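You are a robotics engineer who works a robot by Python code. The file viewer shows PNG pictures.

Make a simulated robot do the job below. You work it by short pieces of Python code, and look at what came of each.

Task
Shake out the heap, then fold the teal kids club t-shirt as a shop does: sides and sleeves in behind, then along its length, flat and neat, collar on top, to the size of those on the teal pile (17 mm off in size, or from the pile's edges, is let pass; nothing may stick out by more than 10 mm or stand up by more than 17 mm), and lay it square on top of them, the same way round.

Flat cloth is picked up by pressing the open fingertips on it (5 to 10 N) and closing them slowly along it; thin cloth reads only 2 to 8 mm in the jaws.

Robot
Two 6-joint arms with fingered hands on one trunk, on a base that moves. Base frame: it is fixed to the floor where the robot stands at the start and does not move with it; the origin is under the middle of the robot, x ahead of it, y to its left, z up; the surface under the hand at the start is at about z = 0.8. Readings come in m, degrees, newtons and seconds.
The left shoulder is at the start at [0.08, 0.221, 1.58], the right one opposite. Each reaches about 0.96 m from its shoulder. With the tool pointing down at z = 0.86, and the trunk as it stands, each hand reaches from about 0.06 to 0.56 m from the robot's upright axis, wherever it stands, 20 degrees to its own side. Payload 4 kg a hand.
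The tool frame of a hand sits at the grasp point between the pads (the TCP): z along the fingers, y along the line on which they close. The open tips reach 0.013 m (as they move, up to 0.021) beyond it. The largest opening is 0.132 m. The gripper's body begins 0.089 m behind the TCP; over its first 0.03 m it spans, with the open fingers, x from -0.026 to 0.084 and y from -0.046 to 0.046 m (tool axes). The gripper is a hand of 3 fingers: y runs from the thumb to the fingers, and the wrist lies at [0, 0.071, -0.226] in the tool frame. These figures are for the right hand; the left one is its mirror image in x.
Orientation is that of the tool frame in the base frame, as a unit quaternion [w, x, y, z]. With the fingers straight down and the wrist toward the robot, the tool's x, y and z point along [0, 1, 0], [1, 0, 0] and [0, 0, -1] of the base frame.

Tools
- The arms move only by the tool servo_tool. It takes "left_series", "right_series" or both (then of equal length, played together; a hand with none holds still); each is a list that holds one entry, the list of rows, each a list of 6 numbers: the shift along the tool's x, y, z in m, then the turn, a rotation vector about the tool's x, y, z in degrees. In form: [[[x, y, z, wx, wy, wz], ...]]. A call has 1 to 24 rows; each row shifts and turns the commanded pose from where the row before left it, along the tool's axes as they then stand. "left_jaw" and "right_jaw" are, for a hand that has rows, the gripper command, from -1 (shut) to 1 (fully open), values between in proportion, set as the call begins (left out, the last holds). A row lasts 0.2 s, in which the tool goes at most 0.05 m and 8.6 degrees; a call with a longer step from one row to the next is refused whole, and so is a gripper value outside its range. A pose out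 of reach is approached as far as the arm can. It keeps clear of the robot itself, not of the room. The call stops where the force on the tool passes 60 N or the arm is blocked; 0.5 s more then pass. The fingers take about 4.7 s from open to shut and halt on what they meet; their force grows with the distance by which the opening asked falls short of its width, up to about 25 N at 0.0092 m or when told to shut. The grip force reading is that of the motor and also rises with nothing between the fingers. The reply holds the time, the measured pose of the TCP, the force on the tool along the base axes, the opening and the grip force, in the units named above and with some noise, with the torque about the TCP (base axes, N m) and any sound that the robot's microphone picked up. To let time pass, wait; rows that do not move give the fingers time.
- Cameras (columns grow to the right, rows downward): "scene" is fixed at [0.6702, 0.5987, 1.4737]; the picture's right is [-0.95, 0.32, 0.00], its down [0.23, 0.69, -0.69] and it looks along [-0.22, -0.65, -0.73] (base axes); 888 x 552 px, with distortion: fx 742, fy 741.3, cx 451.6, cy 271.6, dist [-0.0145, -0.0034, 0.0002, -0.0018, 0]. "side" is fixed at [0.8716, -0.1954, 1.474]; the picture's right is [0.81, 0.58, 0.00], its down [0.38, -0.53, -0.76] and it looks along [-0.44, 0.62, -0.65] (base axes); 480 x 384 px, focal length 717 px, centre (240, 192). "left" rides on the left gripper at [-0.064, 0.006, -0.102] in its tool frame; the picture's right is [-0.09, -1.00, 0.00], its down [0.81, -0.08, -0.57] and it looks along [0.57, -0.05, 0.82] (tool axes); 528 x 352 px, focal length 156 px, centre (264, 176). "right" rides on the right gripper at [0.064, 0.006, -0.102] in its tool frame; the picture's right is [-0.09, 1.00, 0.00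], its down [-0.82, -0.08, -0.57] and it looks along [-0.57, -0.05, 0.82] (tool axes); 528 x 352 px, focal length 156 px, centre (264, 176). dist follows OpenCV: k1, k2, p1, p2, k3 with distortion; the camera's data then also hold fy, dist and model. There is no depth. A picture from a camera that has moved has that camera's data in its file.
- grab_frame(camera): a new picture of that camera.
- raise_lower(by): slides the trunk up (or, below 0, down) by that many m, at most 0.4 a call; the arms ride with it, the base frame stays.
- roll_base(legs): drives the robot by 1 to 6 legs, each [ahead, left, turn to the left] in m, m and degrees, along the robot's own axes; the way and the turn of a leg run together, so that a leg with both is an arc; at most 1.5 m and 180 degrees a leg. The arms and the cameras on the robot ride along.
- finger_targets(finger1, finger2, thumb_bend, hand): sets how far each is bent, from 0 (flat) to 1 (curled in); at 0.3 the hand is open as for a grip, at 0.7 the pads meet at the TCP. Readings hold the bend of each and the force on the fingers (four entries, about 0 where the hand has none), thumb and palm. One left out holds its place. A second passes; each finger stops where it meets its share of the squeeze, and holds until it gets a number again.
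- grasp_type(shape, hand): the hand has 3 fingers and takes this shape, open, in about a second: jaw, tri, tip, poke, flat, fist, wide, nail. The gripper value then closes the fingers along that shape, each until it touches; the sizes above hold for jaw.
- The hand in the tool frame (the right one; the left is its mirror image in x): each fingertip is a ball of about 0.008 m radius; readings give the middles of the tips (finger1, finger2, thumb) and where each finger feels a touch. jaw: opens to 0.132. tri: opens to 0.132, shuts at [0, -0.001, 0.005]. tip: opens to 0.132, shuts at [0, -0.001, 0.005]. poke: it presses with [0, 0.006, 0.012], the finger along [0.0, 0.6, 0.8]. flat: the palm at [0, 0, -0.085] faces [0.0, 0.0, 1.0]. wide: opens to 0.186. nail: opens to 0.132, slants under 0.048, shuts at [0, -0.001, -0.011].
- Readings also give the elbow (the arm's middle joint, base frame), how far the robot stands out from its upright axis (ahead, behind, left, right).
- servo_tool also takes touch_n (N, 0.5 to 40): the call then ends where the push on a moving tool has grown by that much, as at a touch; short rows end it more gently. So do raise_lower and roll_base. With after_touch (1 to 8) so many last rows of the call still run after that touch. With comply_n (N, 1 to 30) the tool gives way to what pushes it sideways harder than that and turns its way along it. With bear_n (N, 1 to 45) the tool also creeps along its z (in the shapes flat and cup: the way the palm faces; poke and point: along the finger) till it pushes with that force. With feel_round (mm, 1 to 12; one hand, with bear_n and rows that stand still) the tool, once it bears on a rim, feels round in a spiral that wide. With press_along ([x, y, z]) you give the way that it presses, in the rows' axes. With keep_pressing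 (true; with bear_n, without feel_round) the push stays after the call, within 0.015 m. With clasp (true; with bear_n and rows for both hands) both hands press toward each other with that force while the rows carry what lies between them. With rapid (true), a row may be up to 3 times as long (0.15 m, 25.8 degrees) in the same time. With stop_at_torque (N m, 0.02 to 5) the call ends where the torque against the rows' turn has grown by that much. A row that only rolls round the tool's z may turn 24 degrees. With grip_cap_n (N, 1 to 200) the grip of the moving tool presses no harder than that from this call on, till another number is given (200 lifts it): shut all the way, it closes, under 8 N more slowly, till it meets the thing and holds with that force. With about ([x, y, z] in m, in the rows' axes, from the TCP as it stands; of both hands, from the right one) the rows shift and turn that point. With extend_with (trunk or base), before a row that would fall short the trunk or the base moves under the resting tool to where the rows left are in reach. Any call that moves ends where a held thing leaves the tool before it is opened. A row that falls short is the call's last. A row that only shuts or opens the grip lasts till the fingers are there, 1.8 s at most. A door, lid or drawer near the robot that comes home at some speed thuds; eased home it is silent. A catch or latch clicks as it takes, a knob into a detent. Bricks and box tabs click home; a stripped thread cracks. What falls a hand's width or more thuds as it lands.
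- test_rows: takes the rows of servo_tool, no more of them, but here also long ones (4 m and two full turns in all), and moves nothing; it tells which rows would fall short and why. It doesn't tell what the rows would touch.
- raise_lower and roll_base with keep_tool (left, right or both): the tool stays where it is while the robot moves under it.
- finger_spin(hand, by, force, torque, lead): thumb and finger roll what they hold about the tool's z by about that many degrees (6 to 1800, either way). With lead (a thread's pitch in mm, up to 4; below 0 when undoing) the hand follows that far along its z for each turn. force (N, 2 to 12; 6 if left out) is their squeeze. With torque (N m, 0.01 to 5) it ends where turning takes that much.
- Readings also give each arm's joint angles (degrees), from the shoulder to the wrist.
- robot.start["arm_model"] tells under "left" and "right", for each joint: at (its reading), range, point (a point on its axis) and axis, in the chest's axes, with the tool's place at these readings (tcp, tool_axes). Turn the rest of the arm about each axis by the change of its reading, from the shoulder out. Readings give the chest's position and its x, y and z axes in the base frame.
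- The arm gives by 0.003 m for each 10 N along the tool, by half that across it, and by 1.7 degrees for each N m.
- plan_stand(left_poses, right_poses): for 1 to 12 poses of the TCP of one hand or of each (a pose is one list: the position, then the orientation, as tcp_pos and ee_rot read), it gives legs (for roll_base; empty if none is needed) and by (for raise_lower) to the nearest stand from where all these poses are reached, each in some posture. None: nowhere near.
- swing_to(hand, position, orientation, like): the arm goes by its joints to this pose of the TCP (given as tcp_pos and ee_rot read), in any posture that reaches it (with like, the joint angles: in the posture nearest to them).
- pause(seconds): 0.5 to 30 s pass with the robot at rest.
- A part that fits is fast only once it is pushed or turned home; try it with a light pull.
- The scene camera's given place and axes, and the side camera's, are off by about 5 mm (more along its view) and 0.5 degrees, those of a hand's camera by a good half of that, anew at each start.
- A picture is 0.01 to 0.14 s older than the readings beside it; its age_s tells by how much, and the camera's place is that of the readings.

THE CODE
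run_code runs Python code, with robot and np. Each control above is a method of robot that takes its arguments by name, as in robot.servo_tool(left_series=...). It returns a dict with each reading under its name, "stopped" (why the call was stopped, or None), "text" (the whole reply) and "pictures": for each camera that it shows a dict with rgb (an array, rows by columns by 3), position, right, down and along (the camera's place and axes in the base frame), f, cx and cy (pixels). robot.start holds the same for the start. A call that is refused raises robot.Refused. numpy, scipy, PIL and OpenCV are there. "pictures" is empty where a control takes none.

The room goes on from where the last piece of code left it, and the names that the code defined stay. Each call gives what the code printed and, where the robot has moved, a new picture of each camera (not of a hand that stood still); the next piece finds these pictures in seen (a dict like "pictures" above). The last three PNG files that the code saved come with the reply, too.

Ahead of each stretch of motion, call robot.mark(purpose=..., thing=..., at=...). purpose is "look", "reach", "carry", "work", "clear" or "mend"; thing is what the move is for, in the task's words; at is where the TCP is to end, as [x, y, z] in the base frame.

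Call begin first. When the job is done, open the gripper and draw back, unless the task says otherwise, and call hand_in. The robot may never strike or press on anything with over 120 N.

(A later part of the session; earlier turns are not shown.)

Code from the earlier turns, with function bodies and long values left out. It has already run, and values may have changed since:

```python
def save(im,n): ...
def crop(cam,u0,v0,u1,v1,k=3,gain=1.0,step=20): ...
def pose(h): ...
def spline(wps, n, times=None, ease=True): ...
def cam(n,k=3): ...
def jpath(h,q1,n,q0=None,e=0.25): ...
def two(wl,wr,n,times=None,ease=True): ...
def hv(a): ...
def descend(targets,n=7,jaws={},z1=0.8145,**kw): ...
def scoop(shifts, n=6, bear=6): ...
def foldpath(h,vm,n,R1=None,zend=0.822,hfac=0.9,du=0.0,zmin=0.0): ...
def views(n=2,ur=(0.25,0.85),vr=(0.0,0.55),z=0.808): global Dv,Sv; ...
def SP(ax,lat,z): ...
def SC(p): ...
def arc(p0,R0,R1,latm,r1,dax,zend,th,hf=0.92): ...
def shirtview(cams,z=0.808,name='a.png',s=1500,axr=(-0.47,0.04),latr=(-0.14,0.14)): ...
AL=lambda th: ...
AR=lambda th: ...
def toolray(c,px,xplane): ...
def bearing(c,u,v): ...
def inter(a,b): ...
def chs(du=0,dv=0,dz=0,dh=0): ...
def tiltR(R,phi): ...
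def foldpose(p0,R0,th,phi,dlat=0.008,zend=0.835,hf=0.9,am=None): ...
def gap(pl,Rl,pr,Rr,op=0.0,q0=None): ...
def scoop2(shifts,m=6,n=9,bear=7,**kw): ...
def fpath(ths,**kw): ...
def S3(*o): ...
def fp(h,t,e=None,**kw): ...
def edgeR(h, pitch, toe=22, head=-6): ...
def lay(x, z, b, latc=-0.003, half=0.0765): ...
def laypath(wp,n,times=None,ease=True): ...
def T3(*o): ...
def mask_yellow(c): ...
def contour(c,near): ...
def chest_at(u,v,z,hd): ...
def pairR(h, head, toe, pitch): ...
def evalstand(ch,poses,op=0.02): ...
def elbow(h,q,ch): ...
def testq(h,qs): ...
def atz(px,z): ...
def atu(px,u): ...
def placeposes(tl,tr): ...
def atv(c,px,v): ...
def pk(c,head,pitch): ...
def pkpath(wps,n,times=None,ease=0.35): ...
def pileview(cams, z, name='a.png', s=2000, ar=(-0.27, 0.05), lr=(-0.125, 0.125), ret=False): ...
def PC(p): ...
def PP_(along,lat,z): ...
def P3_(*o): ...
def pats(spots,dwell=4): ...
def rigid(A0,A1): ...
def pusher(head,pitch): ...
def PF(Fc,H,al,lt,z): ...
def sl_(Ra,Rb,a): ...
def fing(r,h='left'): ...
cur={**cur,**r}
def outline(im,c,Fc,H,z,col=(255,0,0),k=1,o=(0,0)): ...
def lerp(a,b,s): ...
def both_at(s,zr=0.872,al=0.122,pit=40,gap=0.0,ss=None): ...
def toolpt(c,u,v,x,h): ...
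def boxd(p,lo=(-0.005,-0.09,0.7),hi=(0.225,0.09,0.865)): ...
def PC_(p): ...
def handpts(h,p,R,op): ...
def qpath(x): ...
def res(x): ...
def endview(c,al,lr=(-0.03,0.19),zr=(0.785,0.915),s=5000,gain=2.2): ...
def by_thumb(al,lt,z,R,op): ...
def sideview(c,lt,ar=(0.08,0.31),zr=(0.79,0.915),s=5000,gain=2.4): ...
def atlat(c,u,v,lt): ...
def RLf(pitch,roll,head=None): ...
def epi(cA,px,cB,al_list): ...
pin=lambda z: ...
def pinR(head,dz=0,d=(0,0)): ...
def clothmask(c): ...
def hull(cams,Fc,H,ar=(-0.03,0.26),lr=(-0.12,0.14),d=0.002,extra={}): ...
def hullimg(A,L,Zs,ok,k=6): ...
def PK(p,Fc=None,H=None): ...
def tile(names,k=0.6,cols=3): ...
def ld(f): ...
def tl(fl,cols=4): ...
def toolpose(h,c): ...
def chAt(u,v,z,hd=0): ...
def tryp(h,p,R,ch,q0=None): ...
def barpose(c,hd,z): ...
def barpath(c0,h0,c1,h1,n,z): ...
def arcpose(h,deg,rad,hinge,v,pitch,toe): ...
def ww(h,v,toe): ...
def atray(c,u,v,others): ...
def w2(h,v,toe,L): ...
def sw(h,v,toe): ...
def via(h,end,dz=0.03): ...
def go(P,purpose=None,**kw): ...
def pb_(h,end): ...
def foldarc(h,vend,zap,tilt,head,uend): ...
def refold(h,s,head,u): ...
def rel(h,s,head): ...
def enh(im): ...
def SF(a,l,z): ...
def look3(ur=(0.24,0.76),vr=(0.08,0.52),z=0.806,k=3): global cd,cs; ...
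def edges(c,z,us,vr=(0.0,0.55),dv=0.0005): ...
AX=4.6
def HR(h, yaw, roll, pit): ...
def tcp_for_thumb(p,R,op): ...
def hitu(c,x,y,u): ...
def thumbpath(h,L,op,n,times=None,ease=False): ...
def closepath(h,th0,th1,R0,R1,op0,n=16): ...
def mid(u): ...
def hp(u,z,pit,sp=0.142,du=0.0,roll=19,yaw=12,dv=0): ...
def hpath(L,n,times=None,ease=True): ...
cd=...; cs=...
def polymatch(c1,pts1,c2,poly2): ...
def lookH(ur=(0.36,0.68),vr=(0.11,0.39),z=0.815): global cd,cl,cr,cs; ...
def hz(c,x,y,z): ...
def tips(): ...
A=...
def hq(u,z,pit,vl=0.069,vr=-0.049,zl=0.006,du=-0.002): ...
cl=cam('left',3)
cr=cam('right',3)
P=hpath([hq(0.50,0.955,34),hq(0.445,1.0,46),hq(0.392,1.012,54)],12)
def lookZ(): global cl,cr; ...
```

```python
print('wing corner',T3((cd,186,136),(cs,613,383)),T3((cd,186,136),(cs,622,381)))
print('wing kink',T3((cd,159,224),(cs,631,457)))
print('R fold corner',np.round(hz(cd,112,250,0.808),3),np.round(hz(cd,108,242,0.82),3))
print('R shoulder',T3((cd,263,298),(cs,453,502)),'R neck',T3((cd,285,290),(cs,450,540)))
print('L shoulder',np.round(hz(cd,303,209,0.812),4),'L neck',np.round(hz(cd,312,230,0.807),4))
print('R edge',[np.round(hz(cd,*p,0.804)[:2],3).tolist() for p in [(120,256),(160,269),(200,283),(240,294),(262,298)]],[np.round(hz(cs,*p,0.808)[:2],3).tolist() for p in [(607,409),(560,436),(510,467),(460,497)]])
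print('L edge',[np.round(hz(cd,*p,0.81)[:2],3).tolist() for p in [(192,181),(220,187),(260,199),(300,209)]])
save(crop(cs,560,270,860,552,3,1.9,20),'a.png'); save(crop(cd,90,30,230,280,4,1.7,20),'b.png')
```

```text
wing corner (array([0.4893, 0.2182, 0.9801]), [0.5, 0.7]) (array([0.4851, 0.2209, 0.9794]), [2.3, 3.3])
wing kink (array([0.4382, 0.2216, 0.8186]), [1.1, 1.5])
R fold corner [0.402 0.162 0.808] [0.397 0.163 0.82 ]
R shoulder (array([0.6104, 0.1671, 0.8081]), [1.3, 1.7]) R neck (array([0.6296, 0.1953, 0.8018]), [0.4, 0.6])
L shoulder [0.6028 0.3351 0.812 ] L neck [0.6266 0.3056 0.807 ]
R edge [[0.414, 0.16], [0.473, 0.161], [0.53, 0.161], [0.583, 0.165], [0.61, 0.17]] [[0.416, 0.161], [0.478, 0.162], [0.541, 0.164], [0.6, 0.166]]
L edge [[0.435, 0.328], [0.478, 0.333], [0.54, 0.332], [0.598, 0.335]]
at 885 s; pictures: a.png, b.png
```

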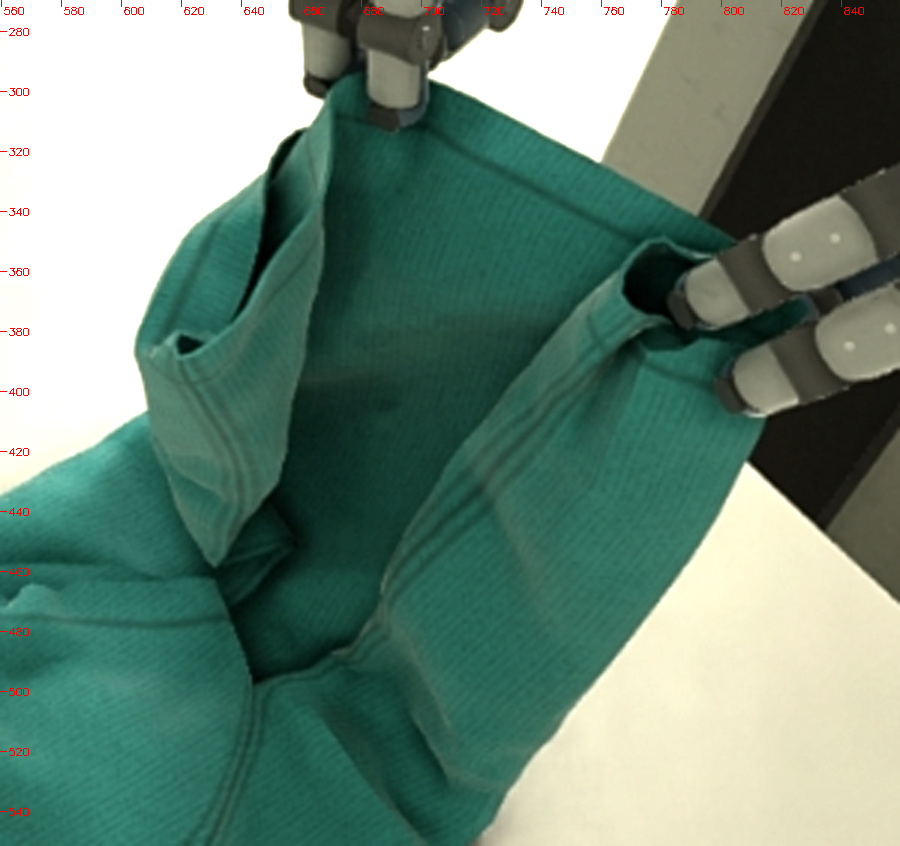

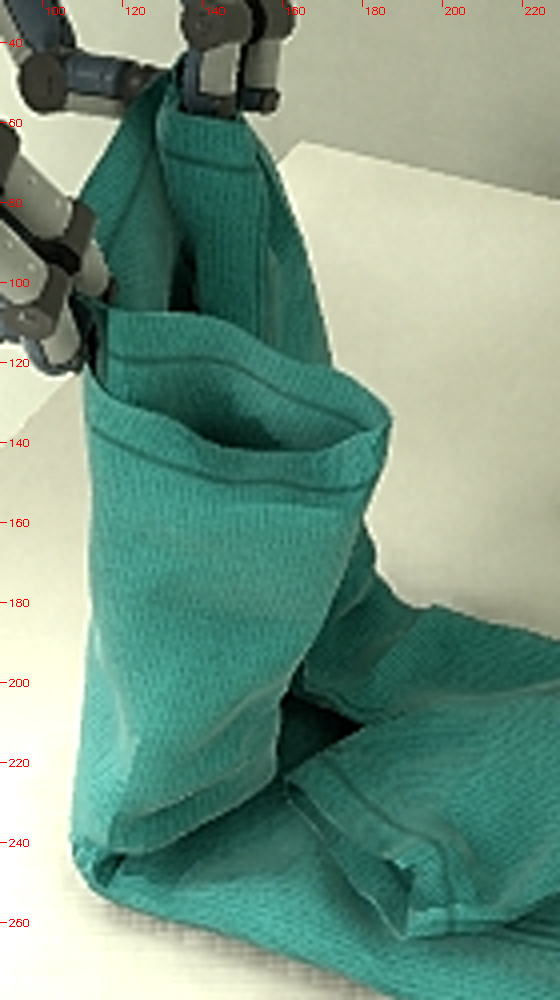

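```python
AX=2.0
def hk(u,z,pit,vr,du,dz,sp=0.118):
    return {'left':(np.array([u+du,vr+sp,z+dz]),HR('left',13,21,pit)),'right':(np.array([u,vr,z]),HR('right',9,17,pit))}
P=hpath([hk(0.435,0.995,47,0.193,-0.010,-0.003),hk(0.49,0.957,36,0.194,-0.010,-0.004),hk(0.535,0.915,24,0.195,-0.012,-0.002),hk(0.558,0.878,15,0.196,-0.014,0.001)],14)
r=go(P,'work')
lookH()
save(np.hstack([crop(cs,430,380,660,552,3,1.7,20),crop(cd,110,150,320,322,3,1.6,20)]),'b.png')
```

```text
left 14 max step 0.0218 3.89
right 14 max step 0.0212 3.78
left maxerr 0.0000 at 0 qmin [  -8.  -42.   83.   22. -112.    2.] qmax [  0.   4. 134.  28. -78.   9.] maxdq 5.3 end [   0.    4.   83.   28. -112.    9.]
right maxerr 0.0000 at 9 qmin [ -44.  -29.   74.    9. -105.   20.] qmax [-20.  12. 128.  27. -80.  34.] maxdq 5.6 end [ -20.   12.   74.   27. -105.   20.]
arm gap [0.023 8.    4.    4.   ]
t 888.3 stopped None
  left uvz [0.5443 0.3149 0.8789] {'ft_force': [-0.3, -0.5, 0.7], 'opening': 0.0061, 'grasp_force': 24.7, 'joint angles': [-0.1, 3.2, 0.0, 84.3, 27.5, -112.4, 9.6]}
  right uvz [0.5581 0.1966 0.8784] {'ft_force': [0.8, 0.5, 0.6], 'opening': 0.0, 'grasp_force': 25.2, 'joint angles': [-19.8, 10.7, 0.0, 76.1, 26.7, -105.7, 20.2]}
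  err left [ 0.0003  0.0009 -0.0001] 0.3
  err right [0.0001 0.0006 0.0004] 0.2
at 888 s; pictures: scene, right, left, side, a.png, c.png, b.png
```

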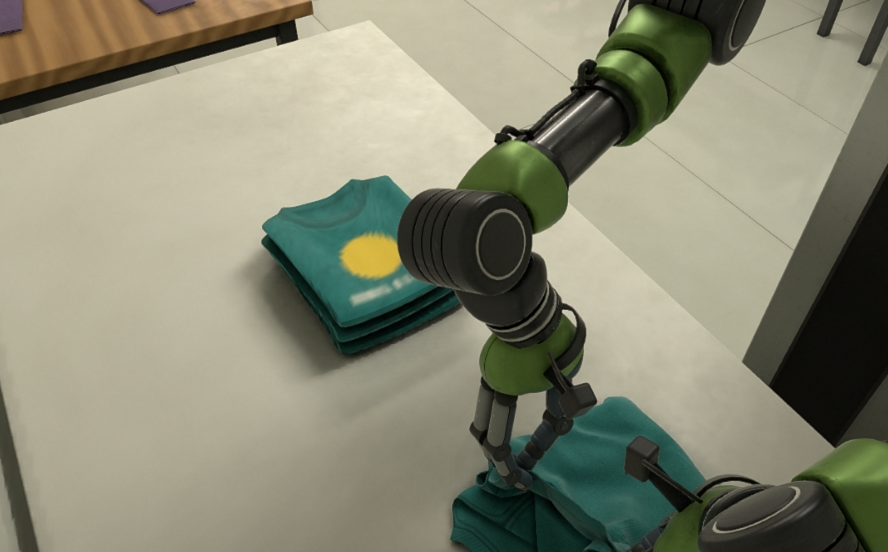

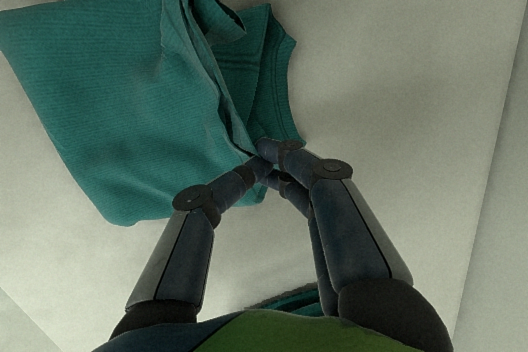

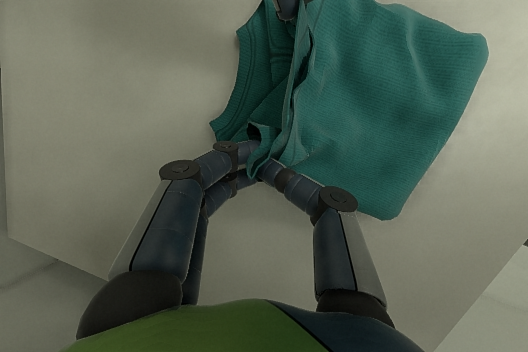

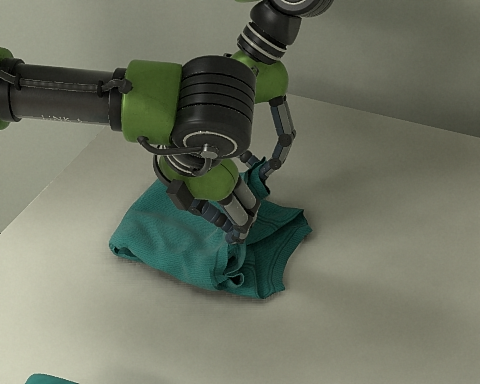

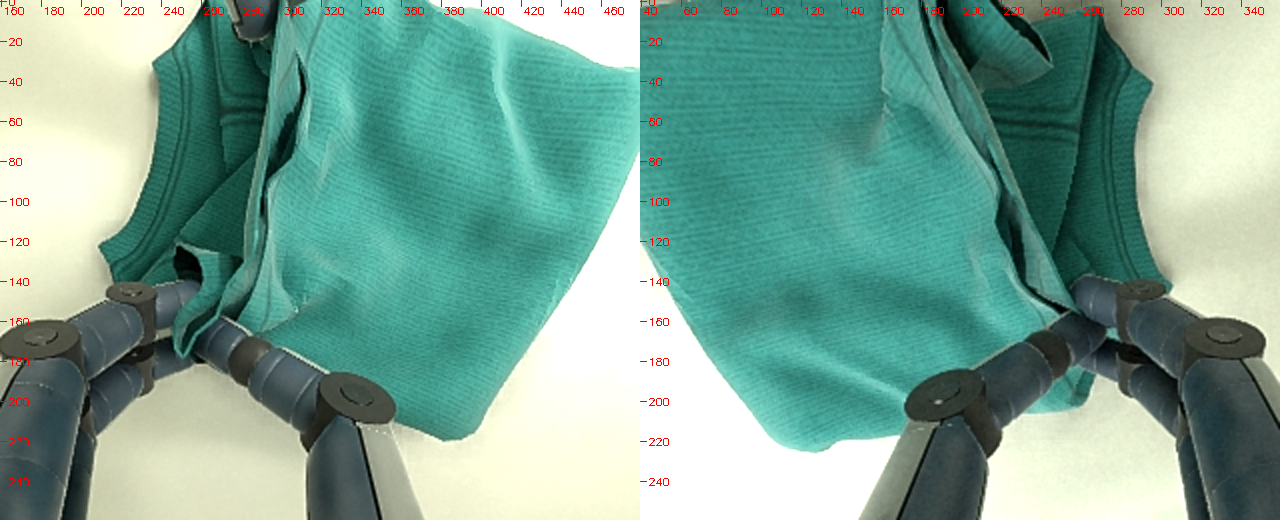

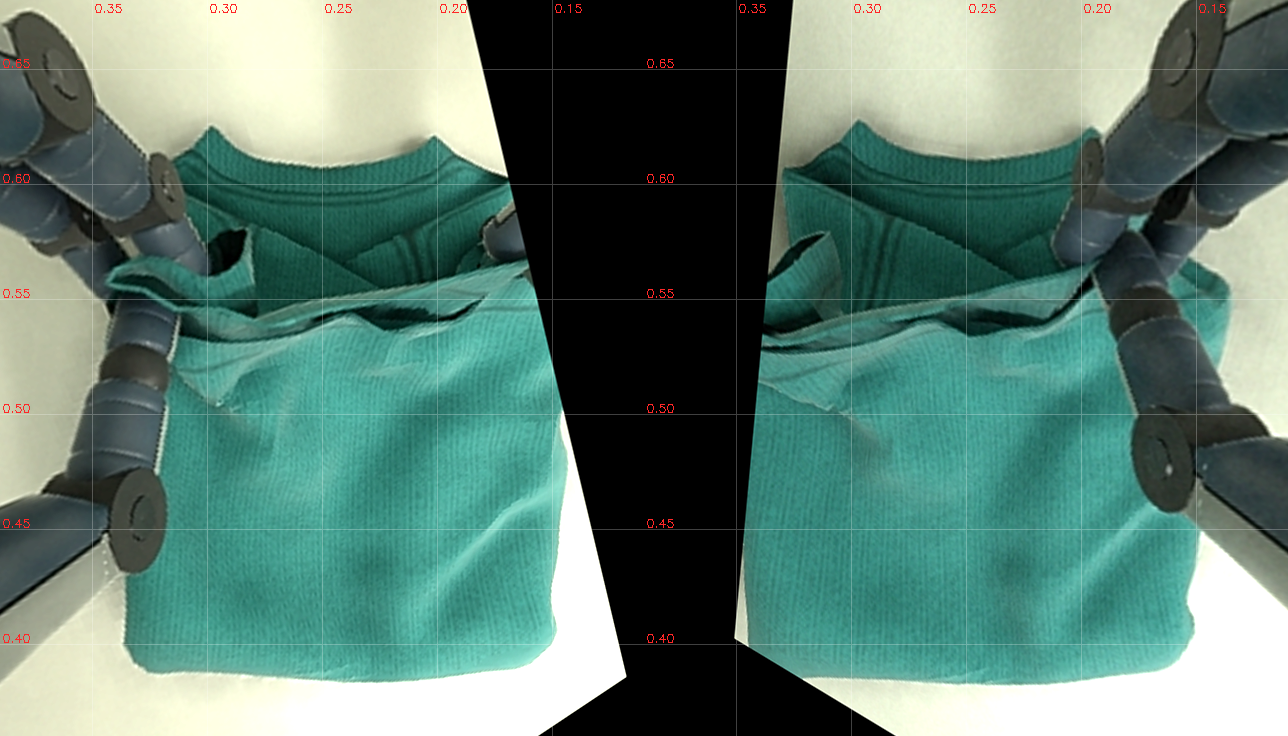

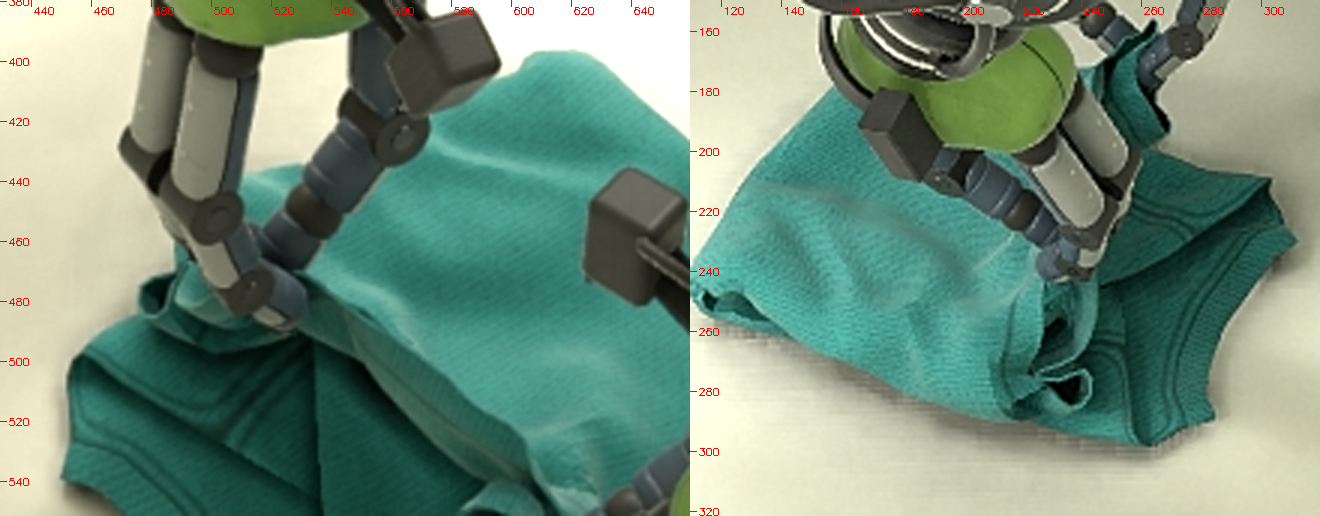

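```python
save(crop(cd,100,200,290,310,7,1.7,10),'a.png'); save(crop(cs,440,390,640,530,6,1.9,10),'b.png')
print(T3((cd,239,282),(cs,477,480)),T3((cd,213,287),(cs,489,462)),T3((cd,240,260),(cs,505,496)))
```

```text
(array([0.5809, 0.1659, 0.8235]), [0.4, 0.5]) (array([0.5552, 0.1516, 0.8154]), [2.6, 3.3]) (array([0.5691, 0.1955, 0.8288]), [0.2, 0.4])
at 888 s; pictures: a.png, b.png
```

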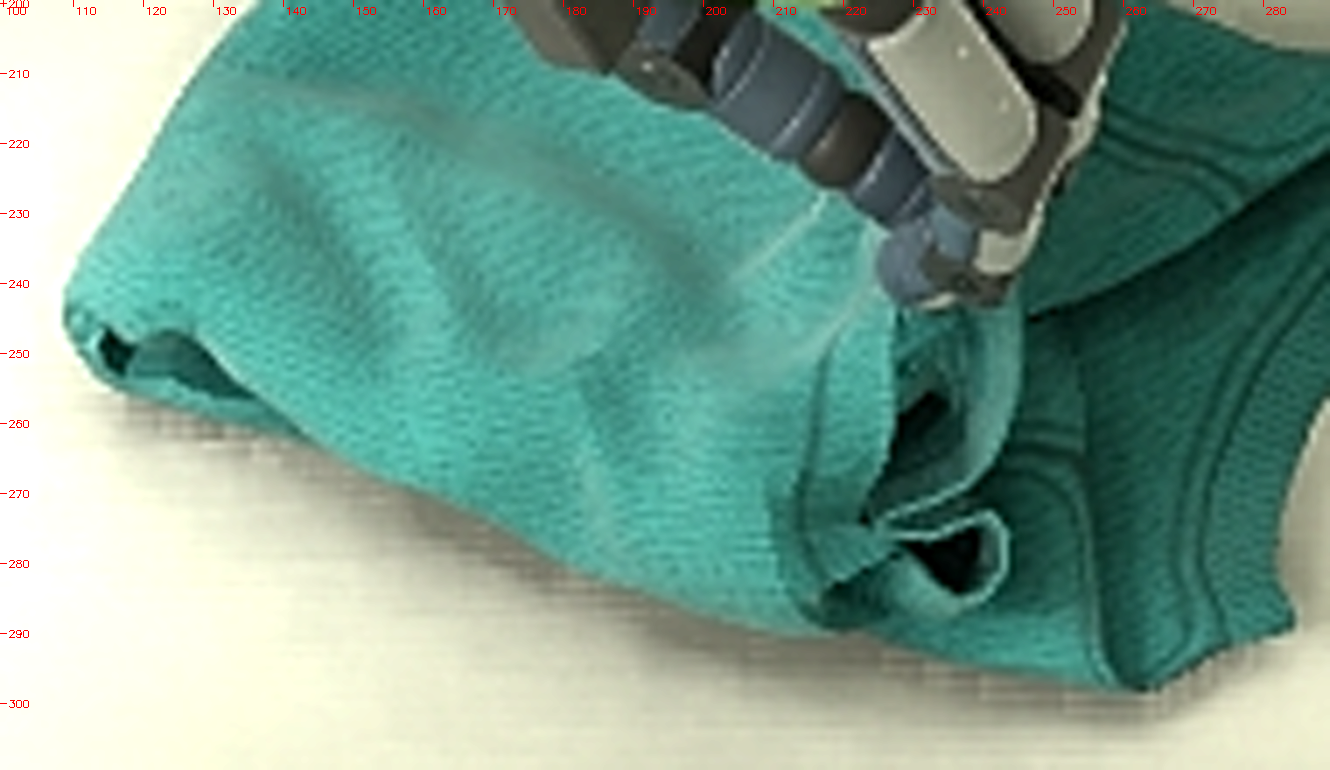

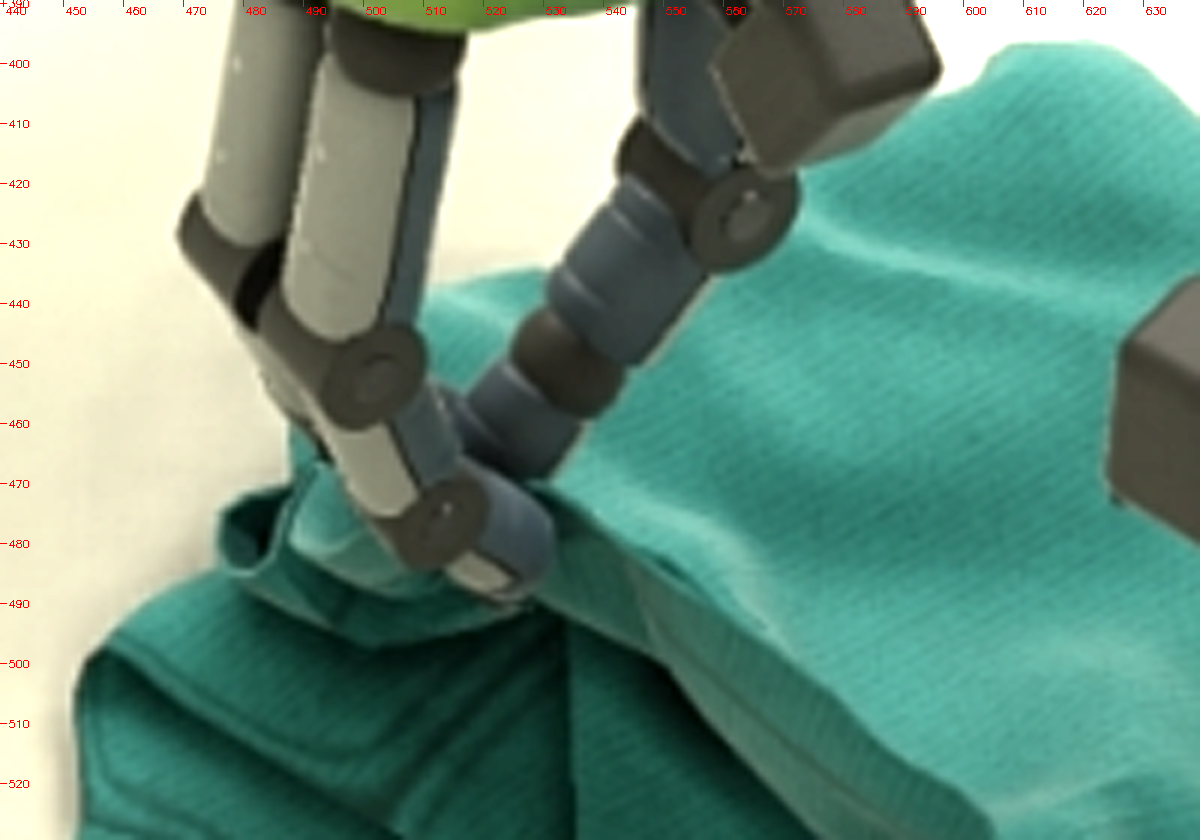

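```python
def hm(r_,l_,pit,rollr=17,rolll=21):
    return {'left':(np.array(l_,float),HR('left',13,rolll,pit)),'right':(np.array(r_,float),HR('right',9,rollr,pit))}
P=hpath([hm((0.528,0.198,0.925),(0.515,0.315,0.922),27,19,22),hm((0.485,0.212,0.965),(0.475,0.318,0.962),39,25,26),hm((0.48,0.248,0.96),(0.476,0.324,0.962),39,36,32)],12)
r=go(P,'mend')
lookZ()
save(np.hstack([crop(cs,430,330,720,552,3,1.7,20),crop(cd,90,90,290,312,3,1.6,20)]),'a.png')
```

```text
left 12 max step 0.0201 3.44
right 12 max step 0.0229 4.08
left maxerr 0.0000 at 6 qmin [   0.  -20.   86.   27. -112.  -12.] qmax [  10.    2.  117.   32. -102.    9.] maxdq 4.9 end [  10.  -19.  114.   32. -105.  -12.]
right maxerr 0.0000 at 5 qmin [ -26.  -13.   79.   25. -105.    8.] qmax [-20.   9. 112.  33. -90.  21.] maxdq 6.0 end [-26. -11. 106.  33. -90.   8.]
arm gap [0.024 0.    4.    4.   ]
t 892.1 stopped None
  left uvz [0.476  0.3247 0.9618] {'ft_force': [0.5, -0.5, 0.2], 'opening': 0.0061, 'grasp_force': 25.1, 'joint angles': [9.5, -19.1, 0.0, 114.4, 31.7, -105.5, -12.0]}
  right uvz [0.4799 0.2476 0.9595] {'ft_force': [2.6, 0.1, 0.2], 'opening': 0.0, 'grasp_force': 25.1, 'joint angles': [-25.8, -11.6, 0.0, 107.0, 33.0, -89.8, 8.0]}
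  err left [-0.      0.0007 -0.0002] 0.1
  err right [-0.0001 -0.0004 -0.0005] 0.3
at 892 s; pictures: scene, right, left, side, c.png, b.png, a.png
```

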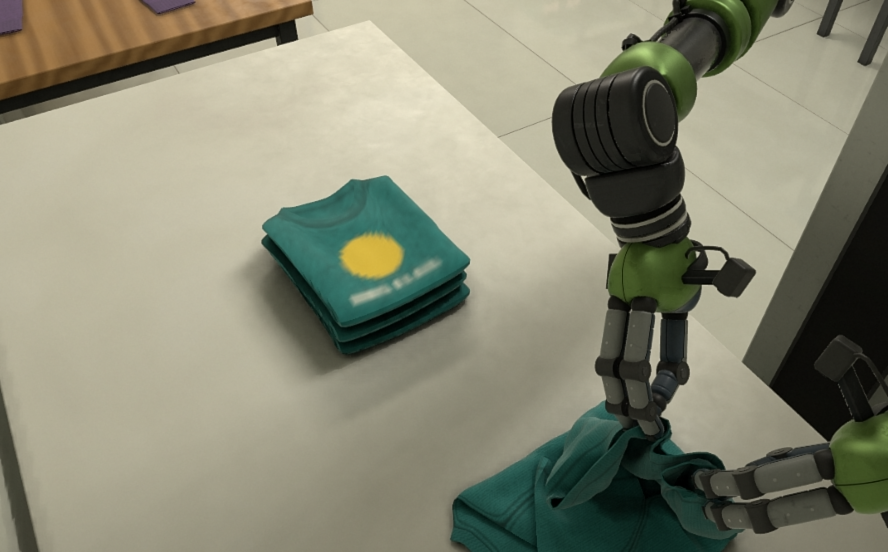

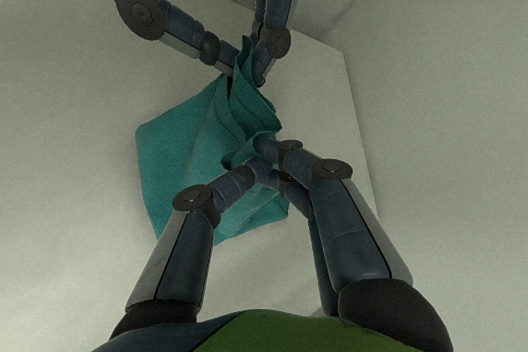

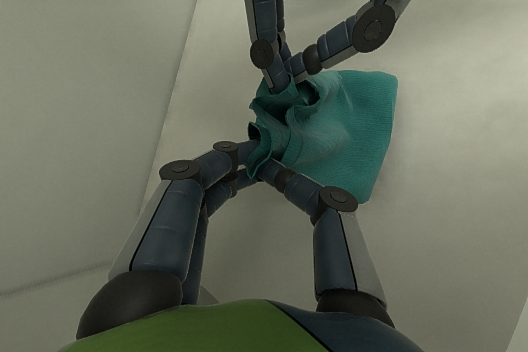

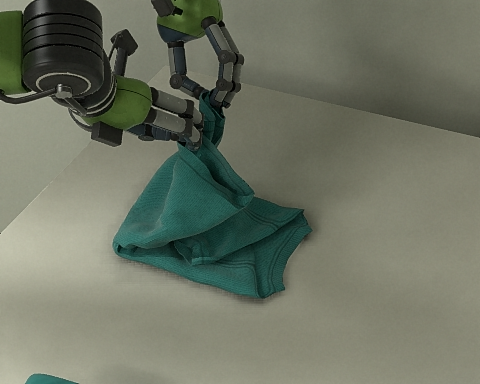

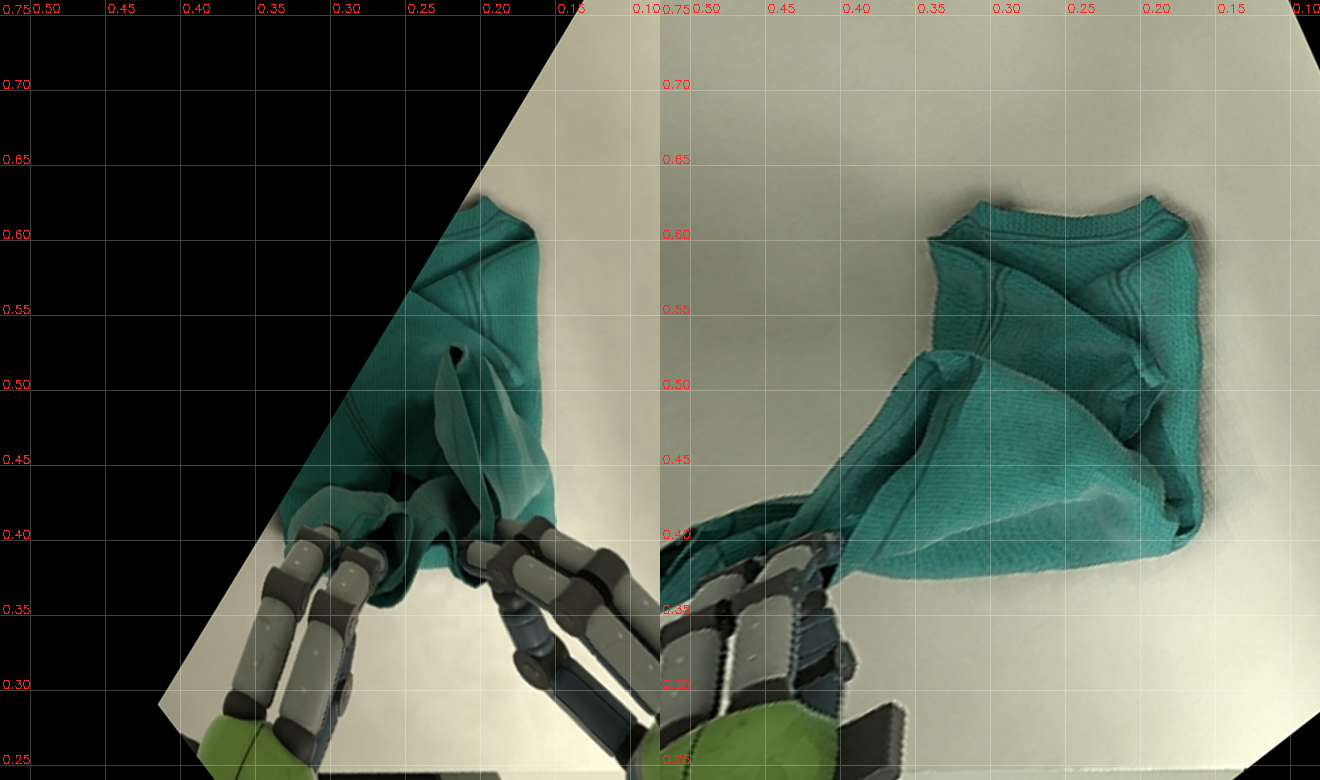

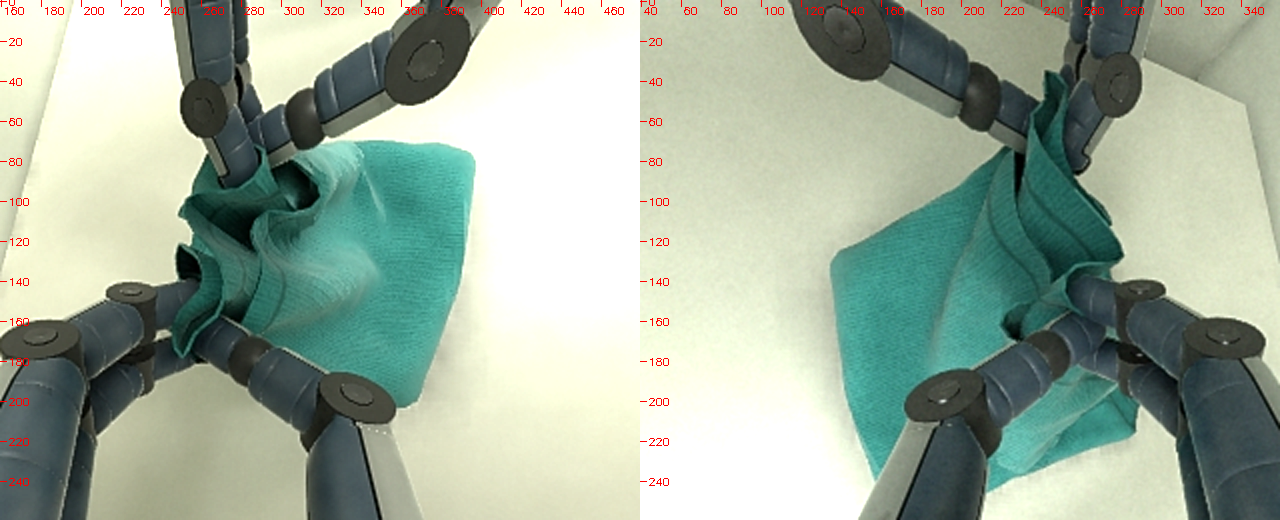

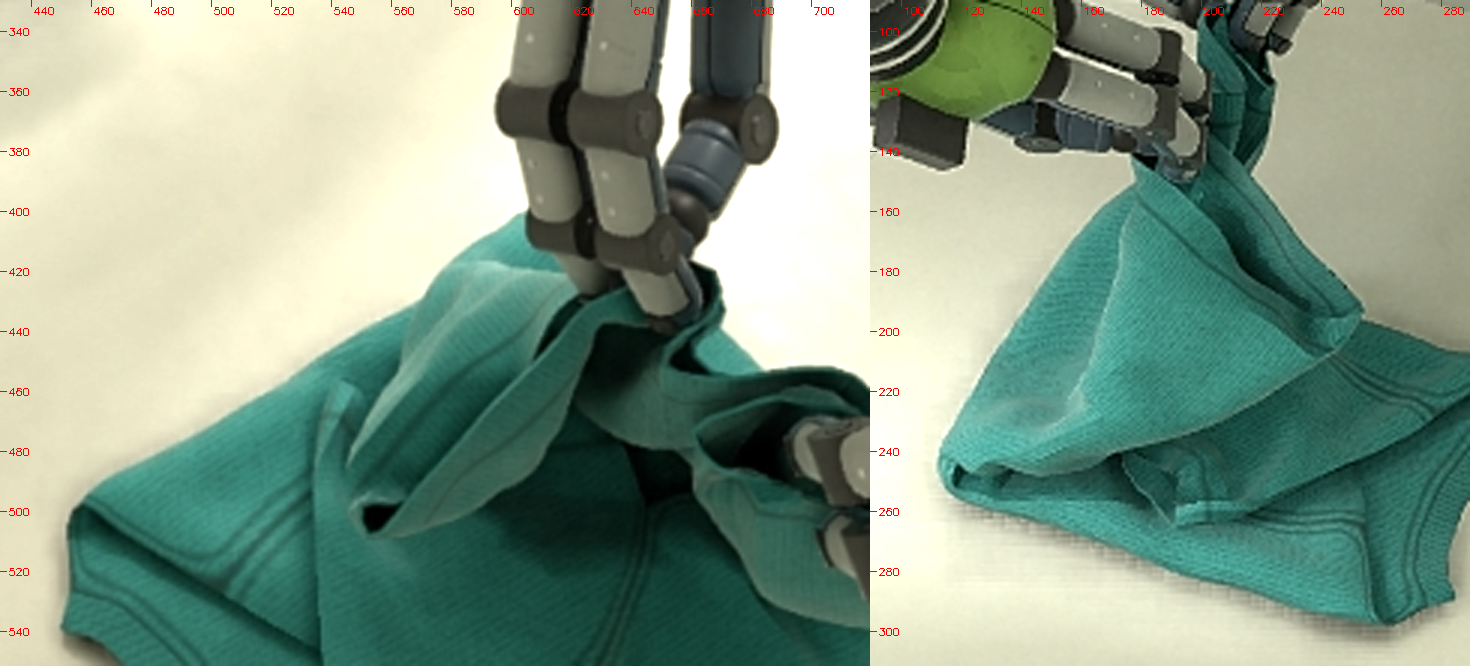

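```python
print(T3((cd,254,194),(cs,557,507)),T3((cd,245,207),(cs,546,485)),T3((cd,250,200),(cs,552,503)))
print('outer bulge',T3((cd,157,228),(cs,585,418)))
print('fold',[np.round(hz(cd,*p,0.82)[:2],3).tolist() for p in [(113,240),(130,208),(150,178)]])
```

```text
(array([0.5607, 0.2512, 0.8922]), [1.7, 2.6]) (array([0.5568, 0.229 , 0.8882]), [2.9, 4.2]) (array([0.5592, 0.2441, 0.8868]), [1.0, 1.6])
outer bulge (array([0.4648, 0.1784, 0.8566]), [1.6, 2.1])
fold [[0.401, 0.169], [0.389, 0.232], [0.383, 0.299]]
at 892 s; pictures: none, as the robot has not moved
```

```python
P=hpath([hm((0.511,0.249,0.939),(0.504,0.324,0.939),32,35,31),hm((0.538,0.246,0.908),(0.528,0.322,0.909),24,34,30),hm((0.551,0.224,0.889),(0.539,0.318,0.891),19,26,25),hm((0.559,0.198,0.872),(0.545,0.315,0.875),14,17,21)],14)
r=go(P,'mend')
lookH()
save(np.hstack([crop(cs,430,380,660,552,3,1.7,20),crop(cd,100,150,310,322,3,1.6,20)]),'b.png')
```

```text
left 14 max step 0.0132 2.73
right 14 max step 0.0161 3.34
left maxerr 0.0000 at 6 qmin [   0.  -17.   81.   28. -112.  -11.] qmax [   9.    5.  112.   32. -106.    9.] maxdq 4.0 end [   0.    5.   81.   28. -112.    9.]
right maxerr 0.0000 at 5 qmin [ -25.   -9.   72.   27. -105.    8.] qmax [-20.  13. 104.  37. -91.  20.] maxdq 5.4 end [ -20.   13.   72.   27. -105.   20.]
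arm gap [ 0.023 13.     4.     4.   ]
t 895.5 stopped None
  left uvz [0.5456 0.3146 0.8752] {'ft_force': [-0.1, -0.2, 1.0], 'opening': 0.0061, 'grasp_force': 24.8, 'joint angles': [-0.1, 3.8, 0.0, 82.9, 27.4, -112.4, 9.1]}
  right uvz [0.5587 0.1978 0.8718] {'ft_force': [1.0, 0.6, 0.4], 'opening': 0.0, 'grasp_force': 25.0, 'joint angles': [-20.0, 11.5, 0.0, 74.1, 27.0, -105.1, 20.7]}
  err left [ 0.0006 -0.0004  0.0002] 0.4
  err right [-0.0003 -0.0002 -0.0002] 0.5
at 896 s; pictures: scene, right, left, side, a.png, c.png, b.png
```

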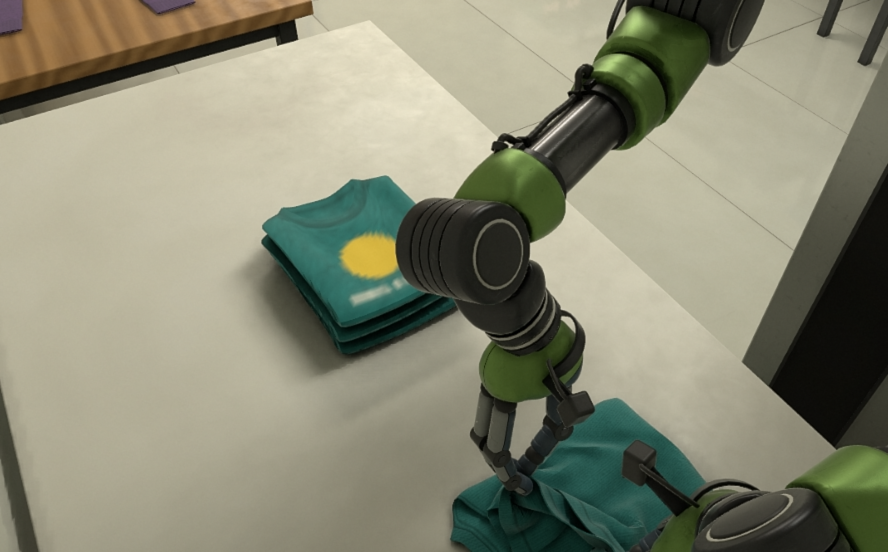

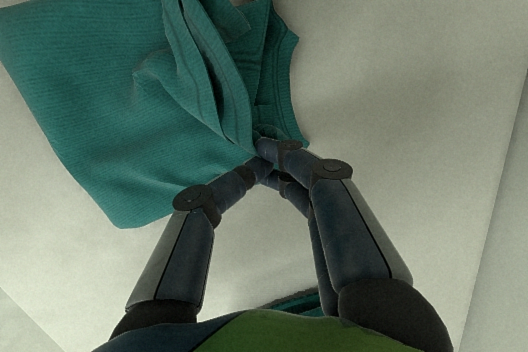

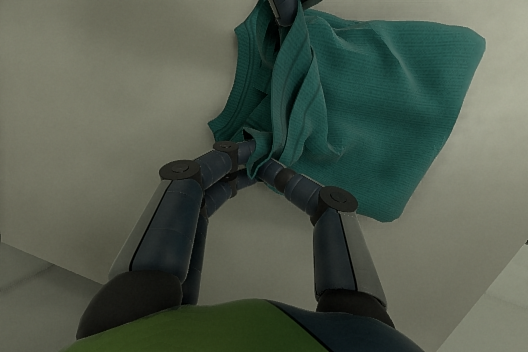

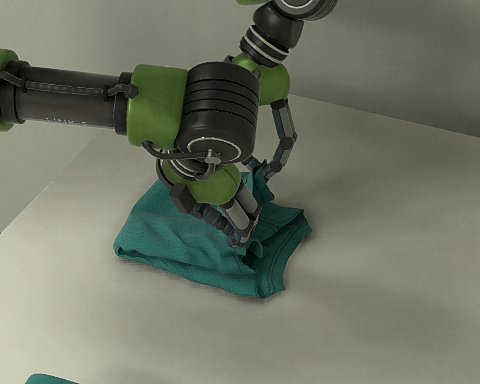

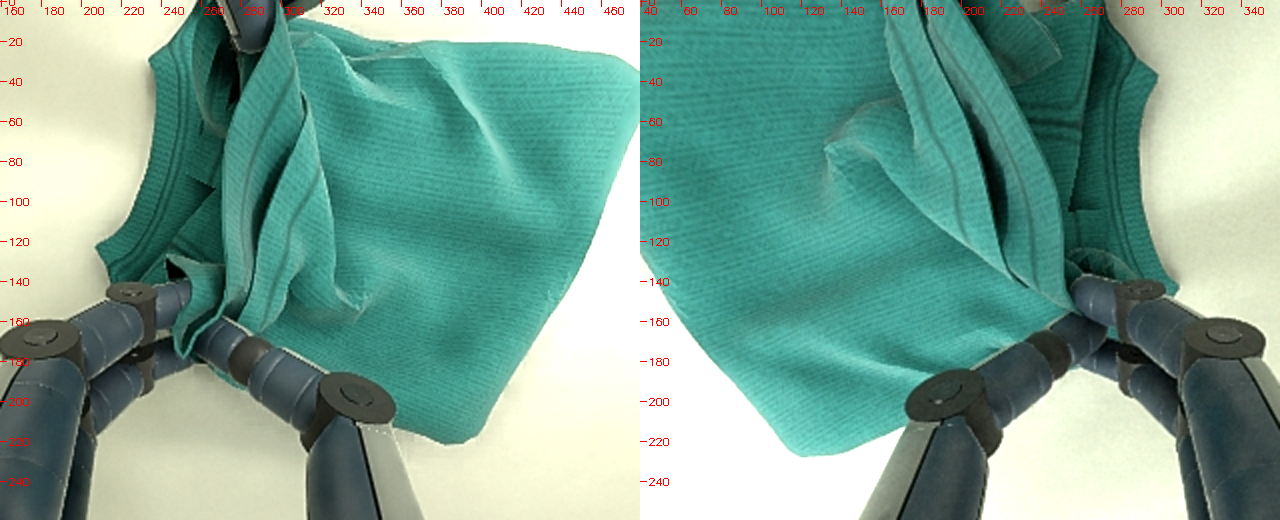

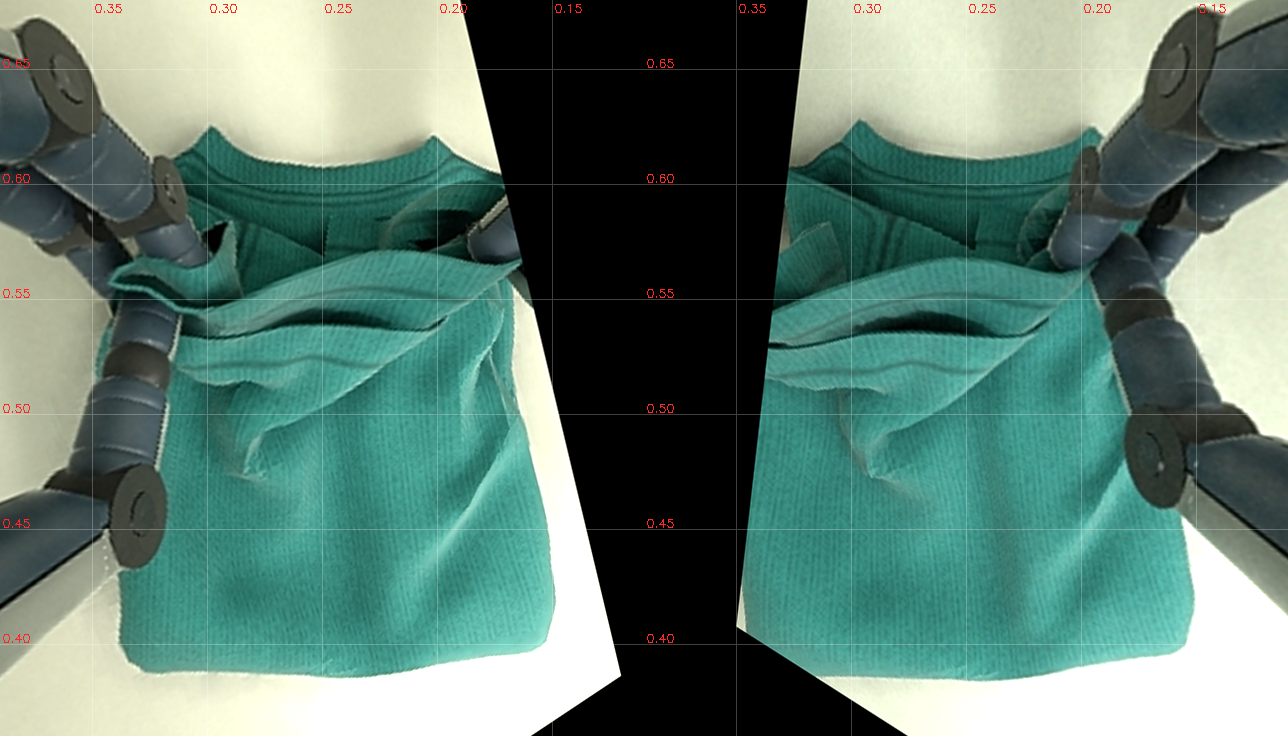

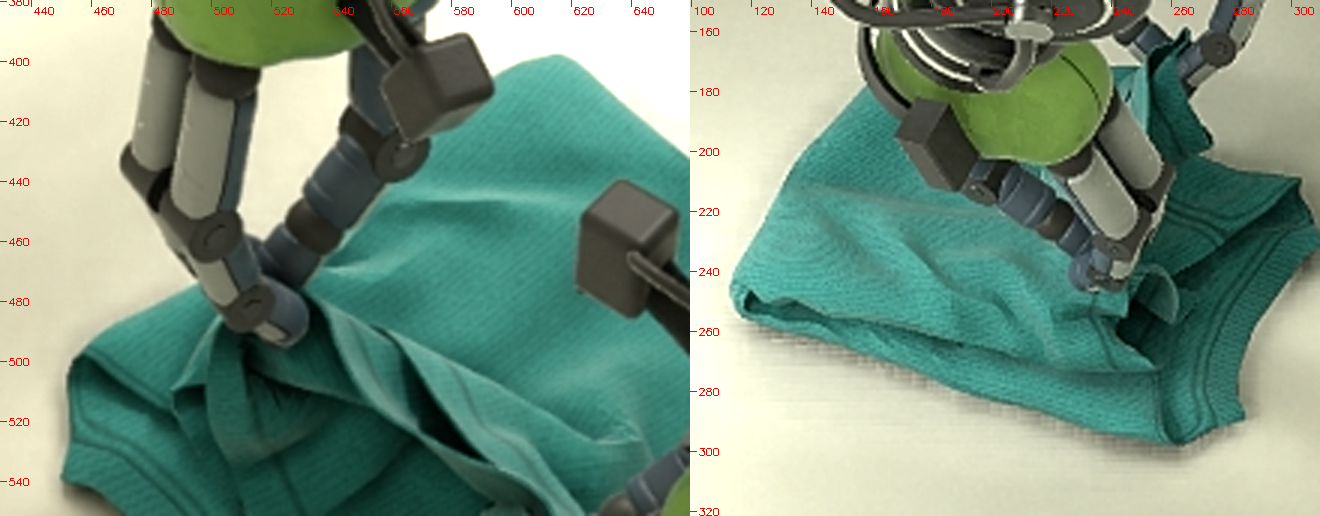

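```python
P=hpath([hm((0.574,0.192,0.856),(0.560,0.316,0.859),8,17,21),hm((0.583,0.192,0.834),(0.568,0.317,0.838),0,16,20)],6)
r=go(P,'work')
lookH()
save(np.hstack([crop(cs,430,380,660,552,3,1.7,20),crop(cd,100,150,310,322,3,1.6,20)]),'b.png')
```

```text
left 6 max step 0.0095 3.05
right 6 max step 0.0098 3.02
left maxerr 0.0000 at 1 qmin [   0.    6.   52.   27. -113.    9.] qmax [   0.   20.   79.   28. -112.    9.] maxdq 6.3 end [   0.   20.   52.   27. -112.    9.]
right maxerr 0.0000 at 1 qmin [ -19.   14.   33.   27. -105.   14.] qmax [ -17.   32.   69.   28. -101.   20.] maxdq 8.5 end [ -17.   32.   33.   28. -101.   14.]
arm gap [0.025 0.    4.    4.   ]
t 897.4 stopped None
  left uvz [0.5668 0.317  0.8383] {'ft_force': [-0.1, -0.8, 0.4], 'opening': 0.0061, 'grasp_force': 25.1, 'joint angles': [0.2, 18.8, 0.0, 54.9, 27.6, -113.2, 9.9]}
  right uvz [0.5831 0.1924 0.834 ] {'ft_force': [0.3, 0.8, 1.2], 'opening': 0.0, 'grasp_force': 25.2, 'joint angles': [-17.1, 30.5, 0.0, 36.7, 27.8, -102.6, 14.7]}
  err left [-0.0012 -0.      0.0003] 0.3
  err right [ 0.0001  0.0004 -0.    ] 0.3
at 897 s; pictures: scene, right, left, side, a.png, c.png, b.png
```

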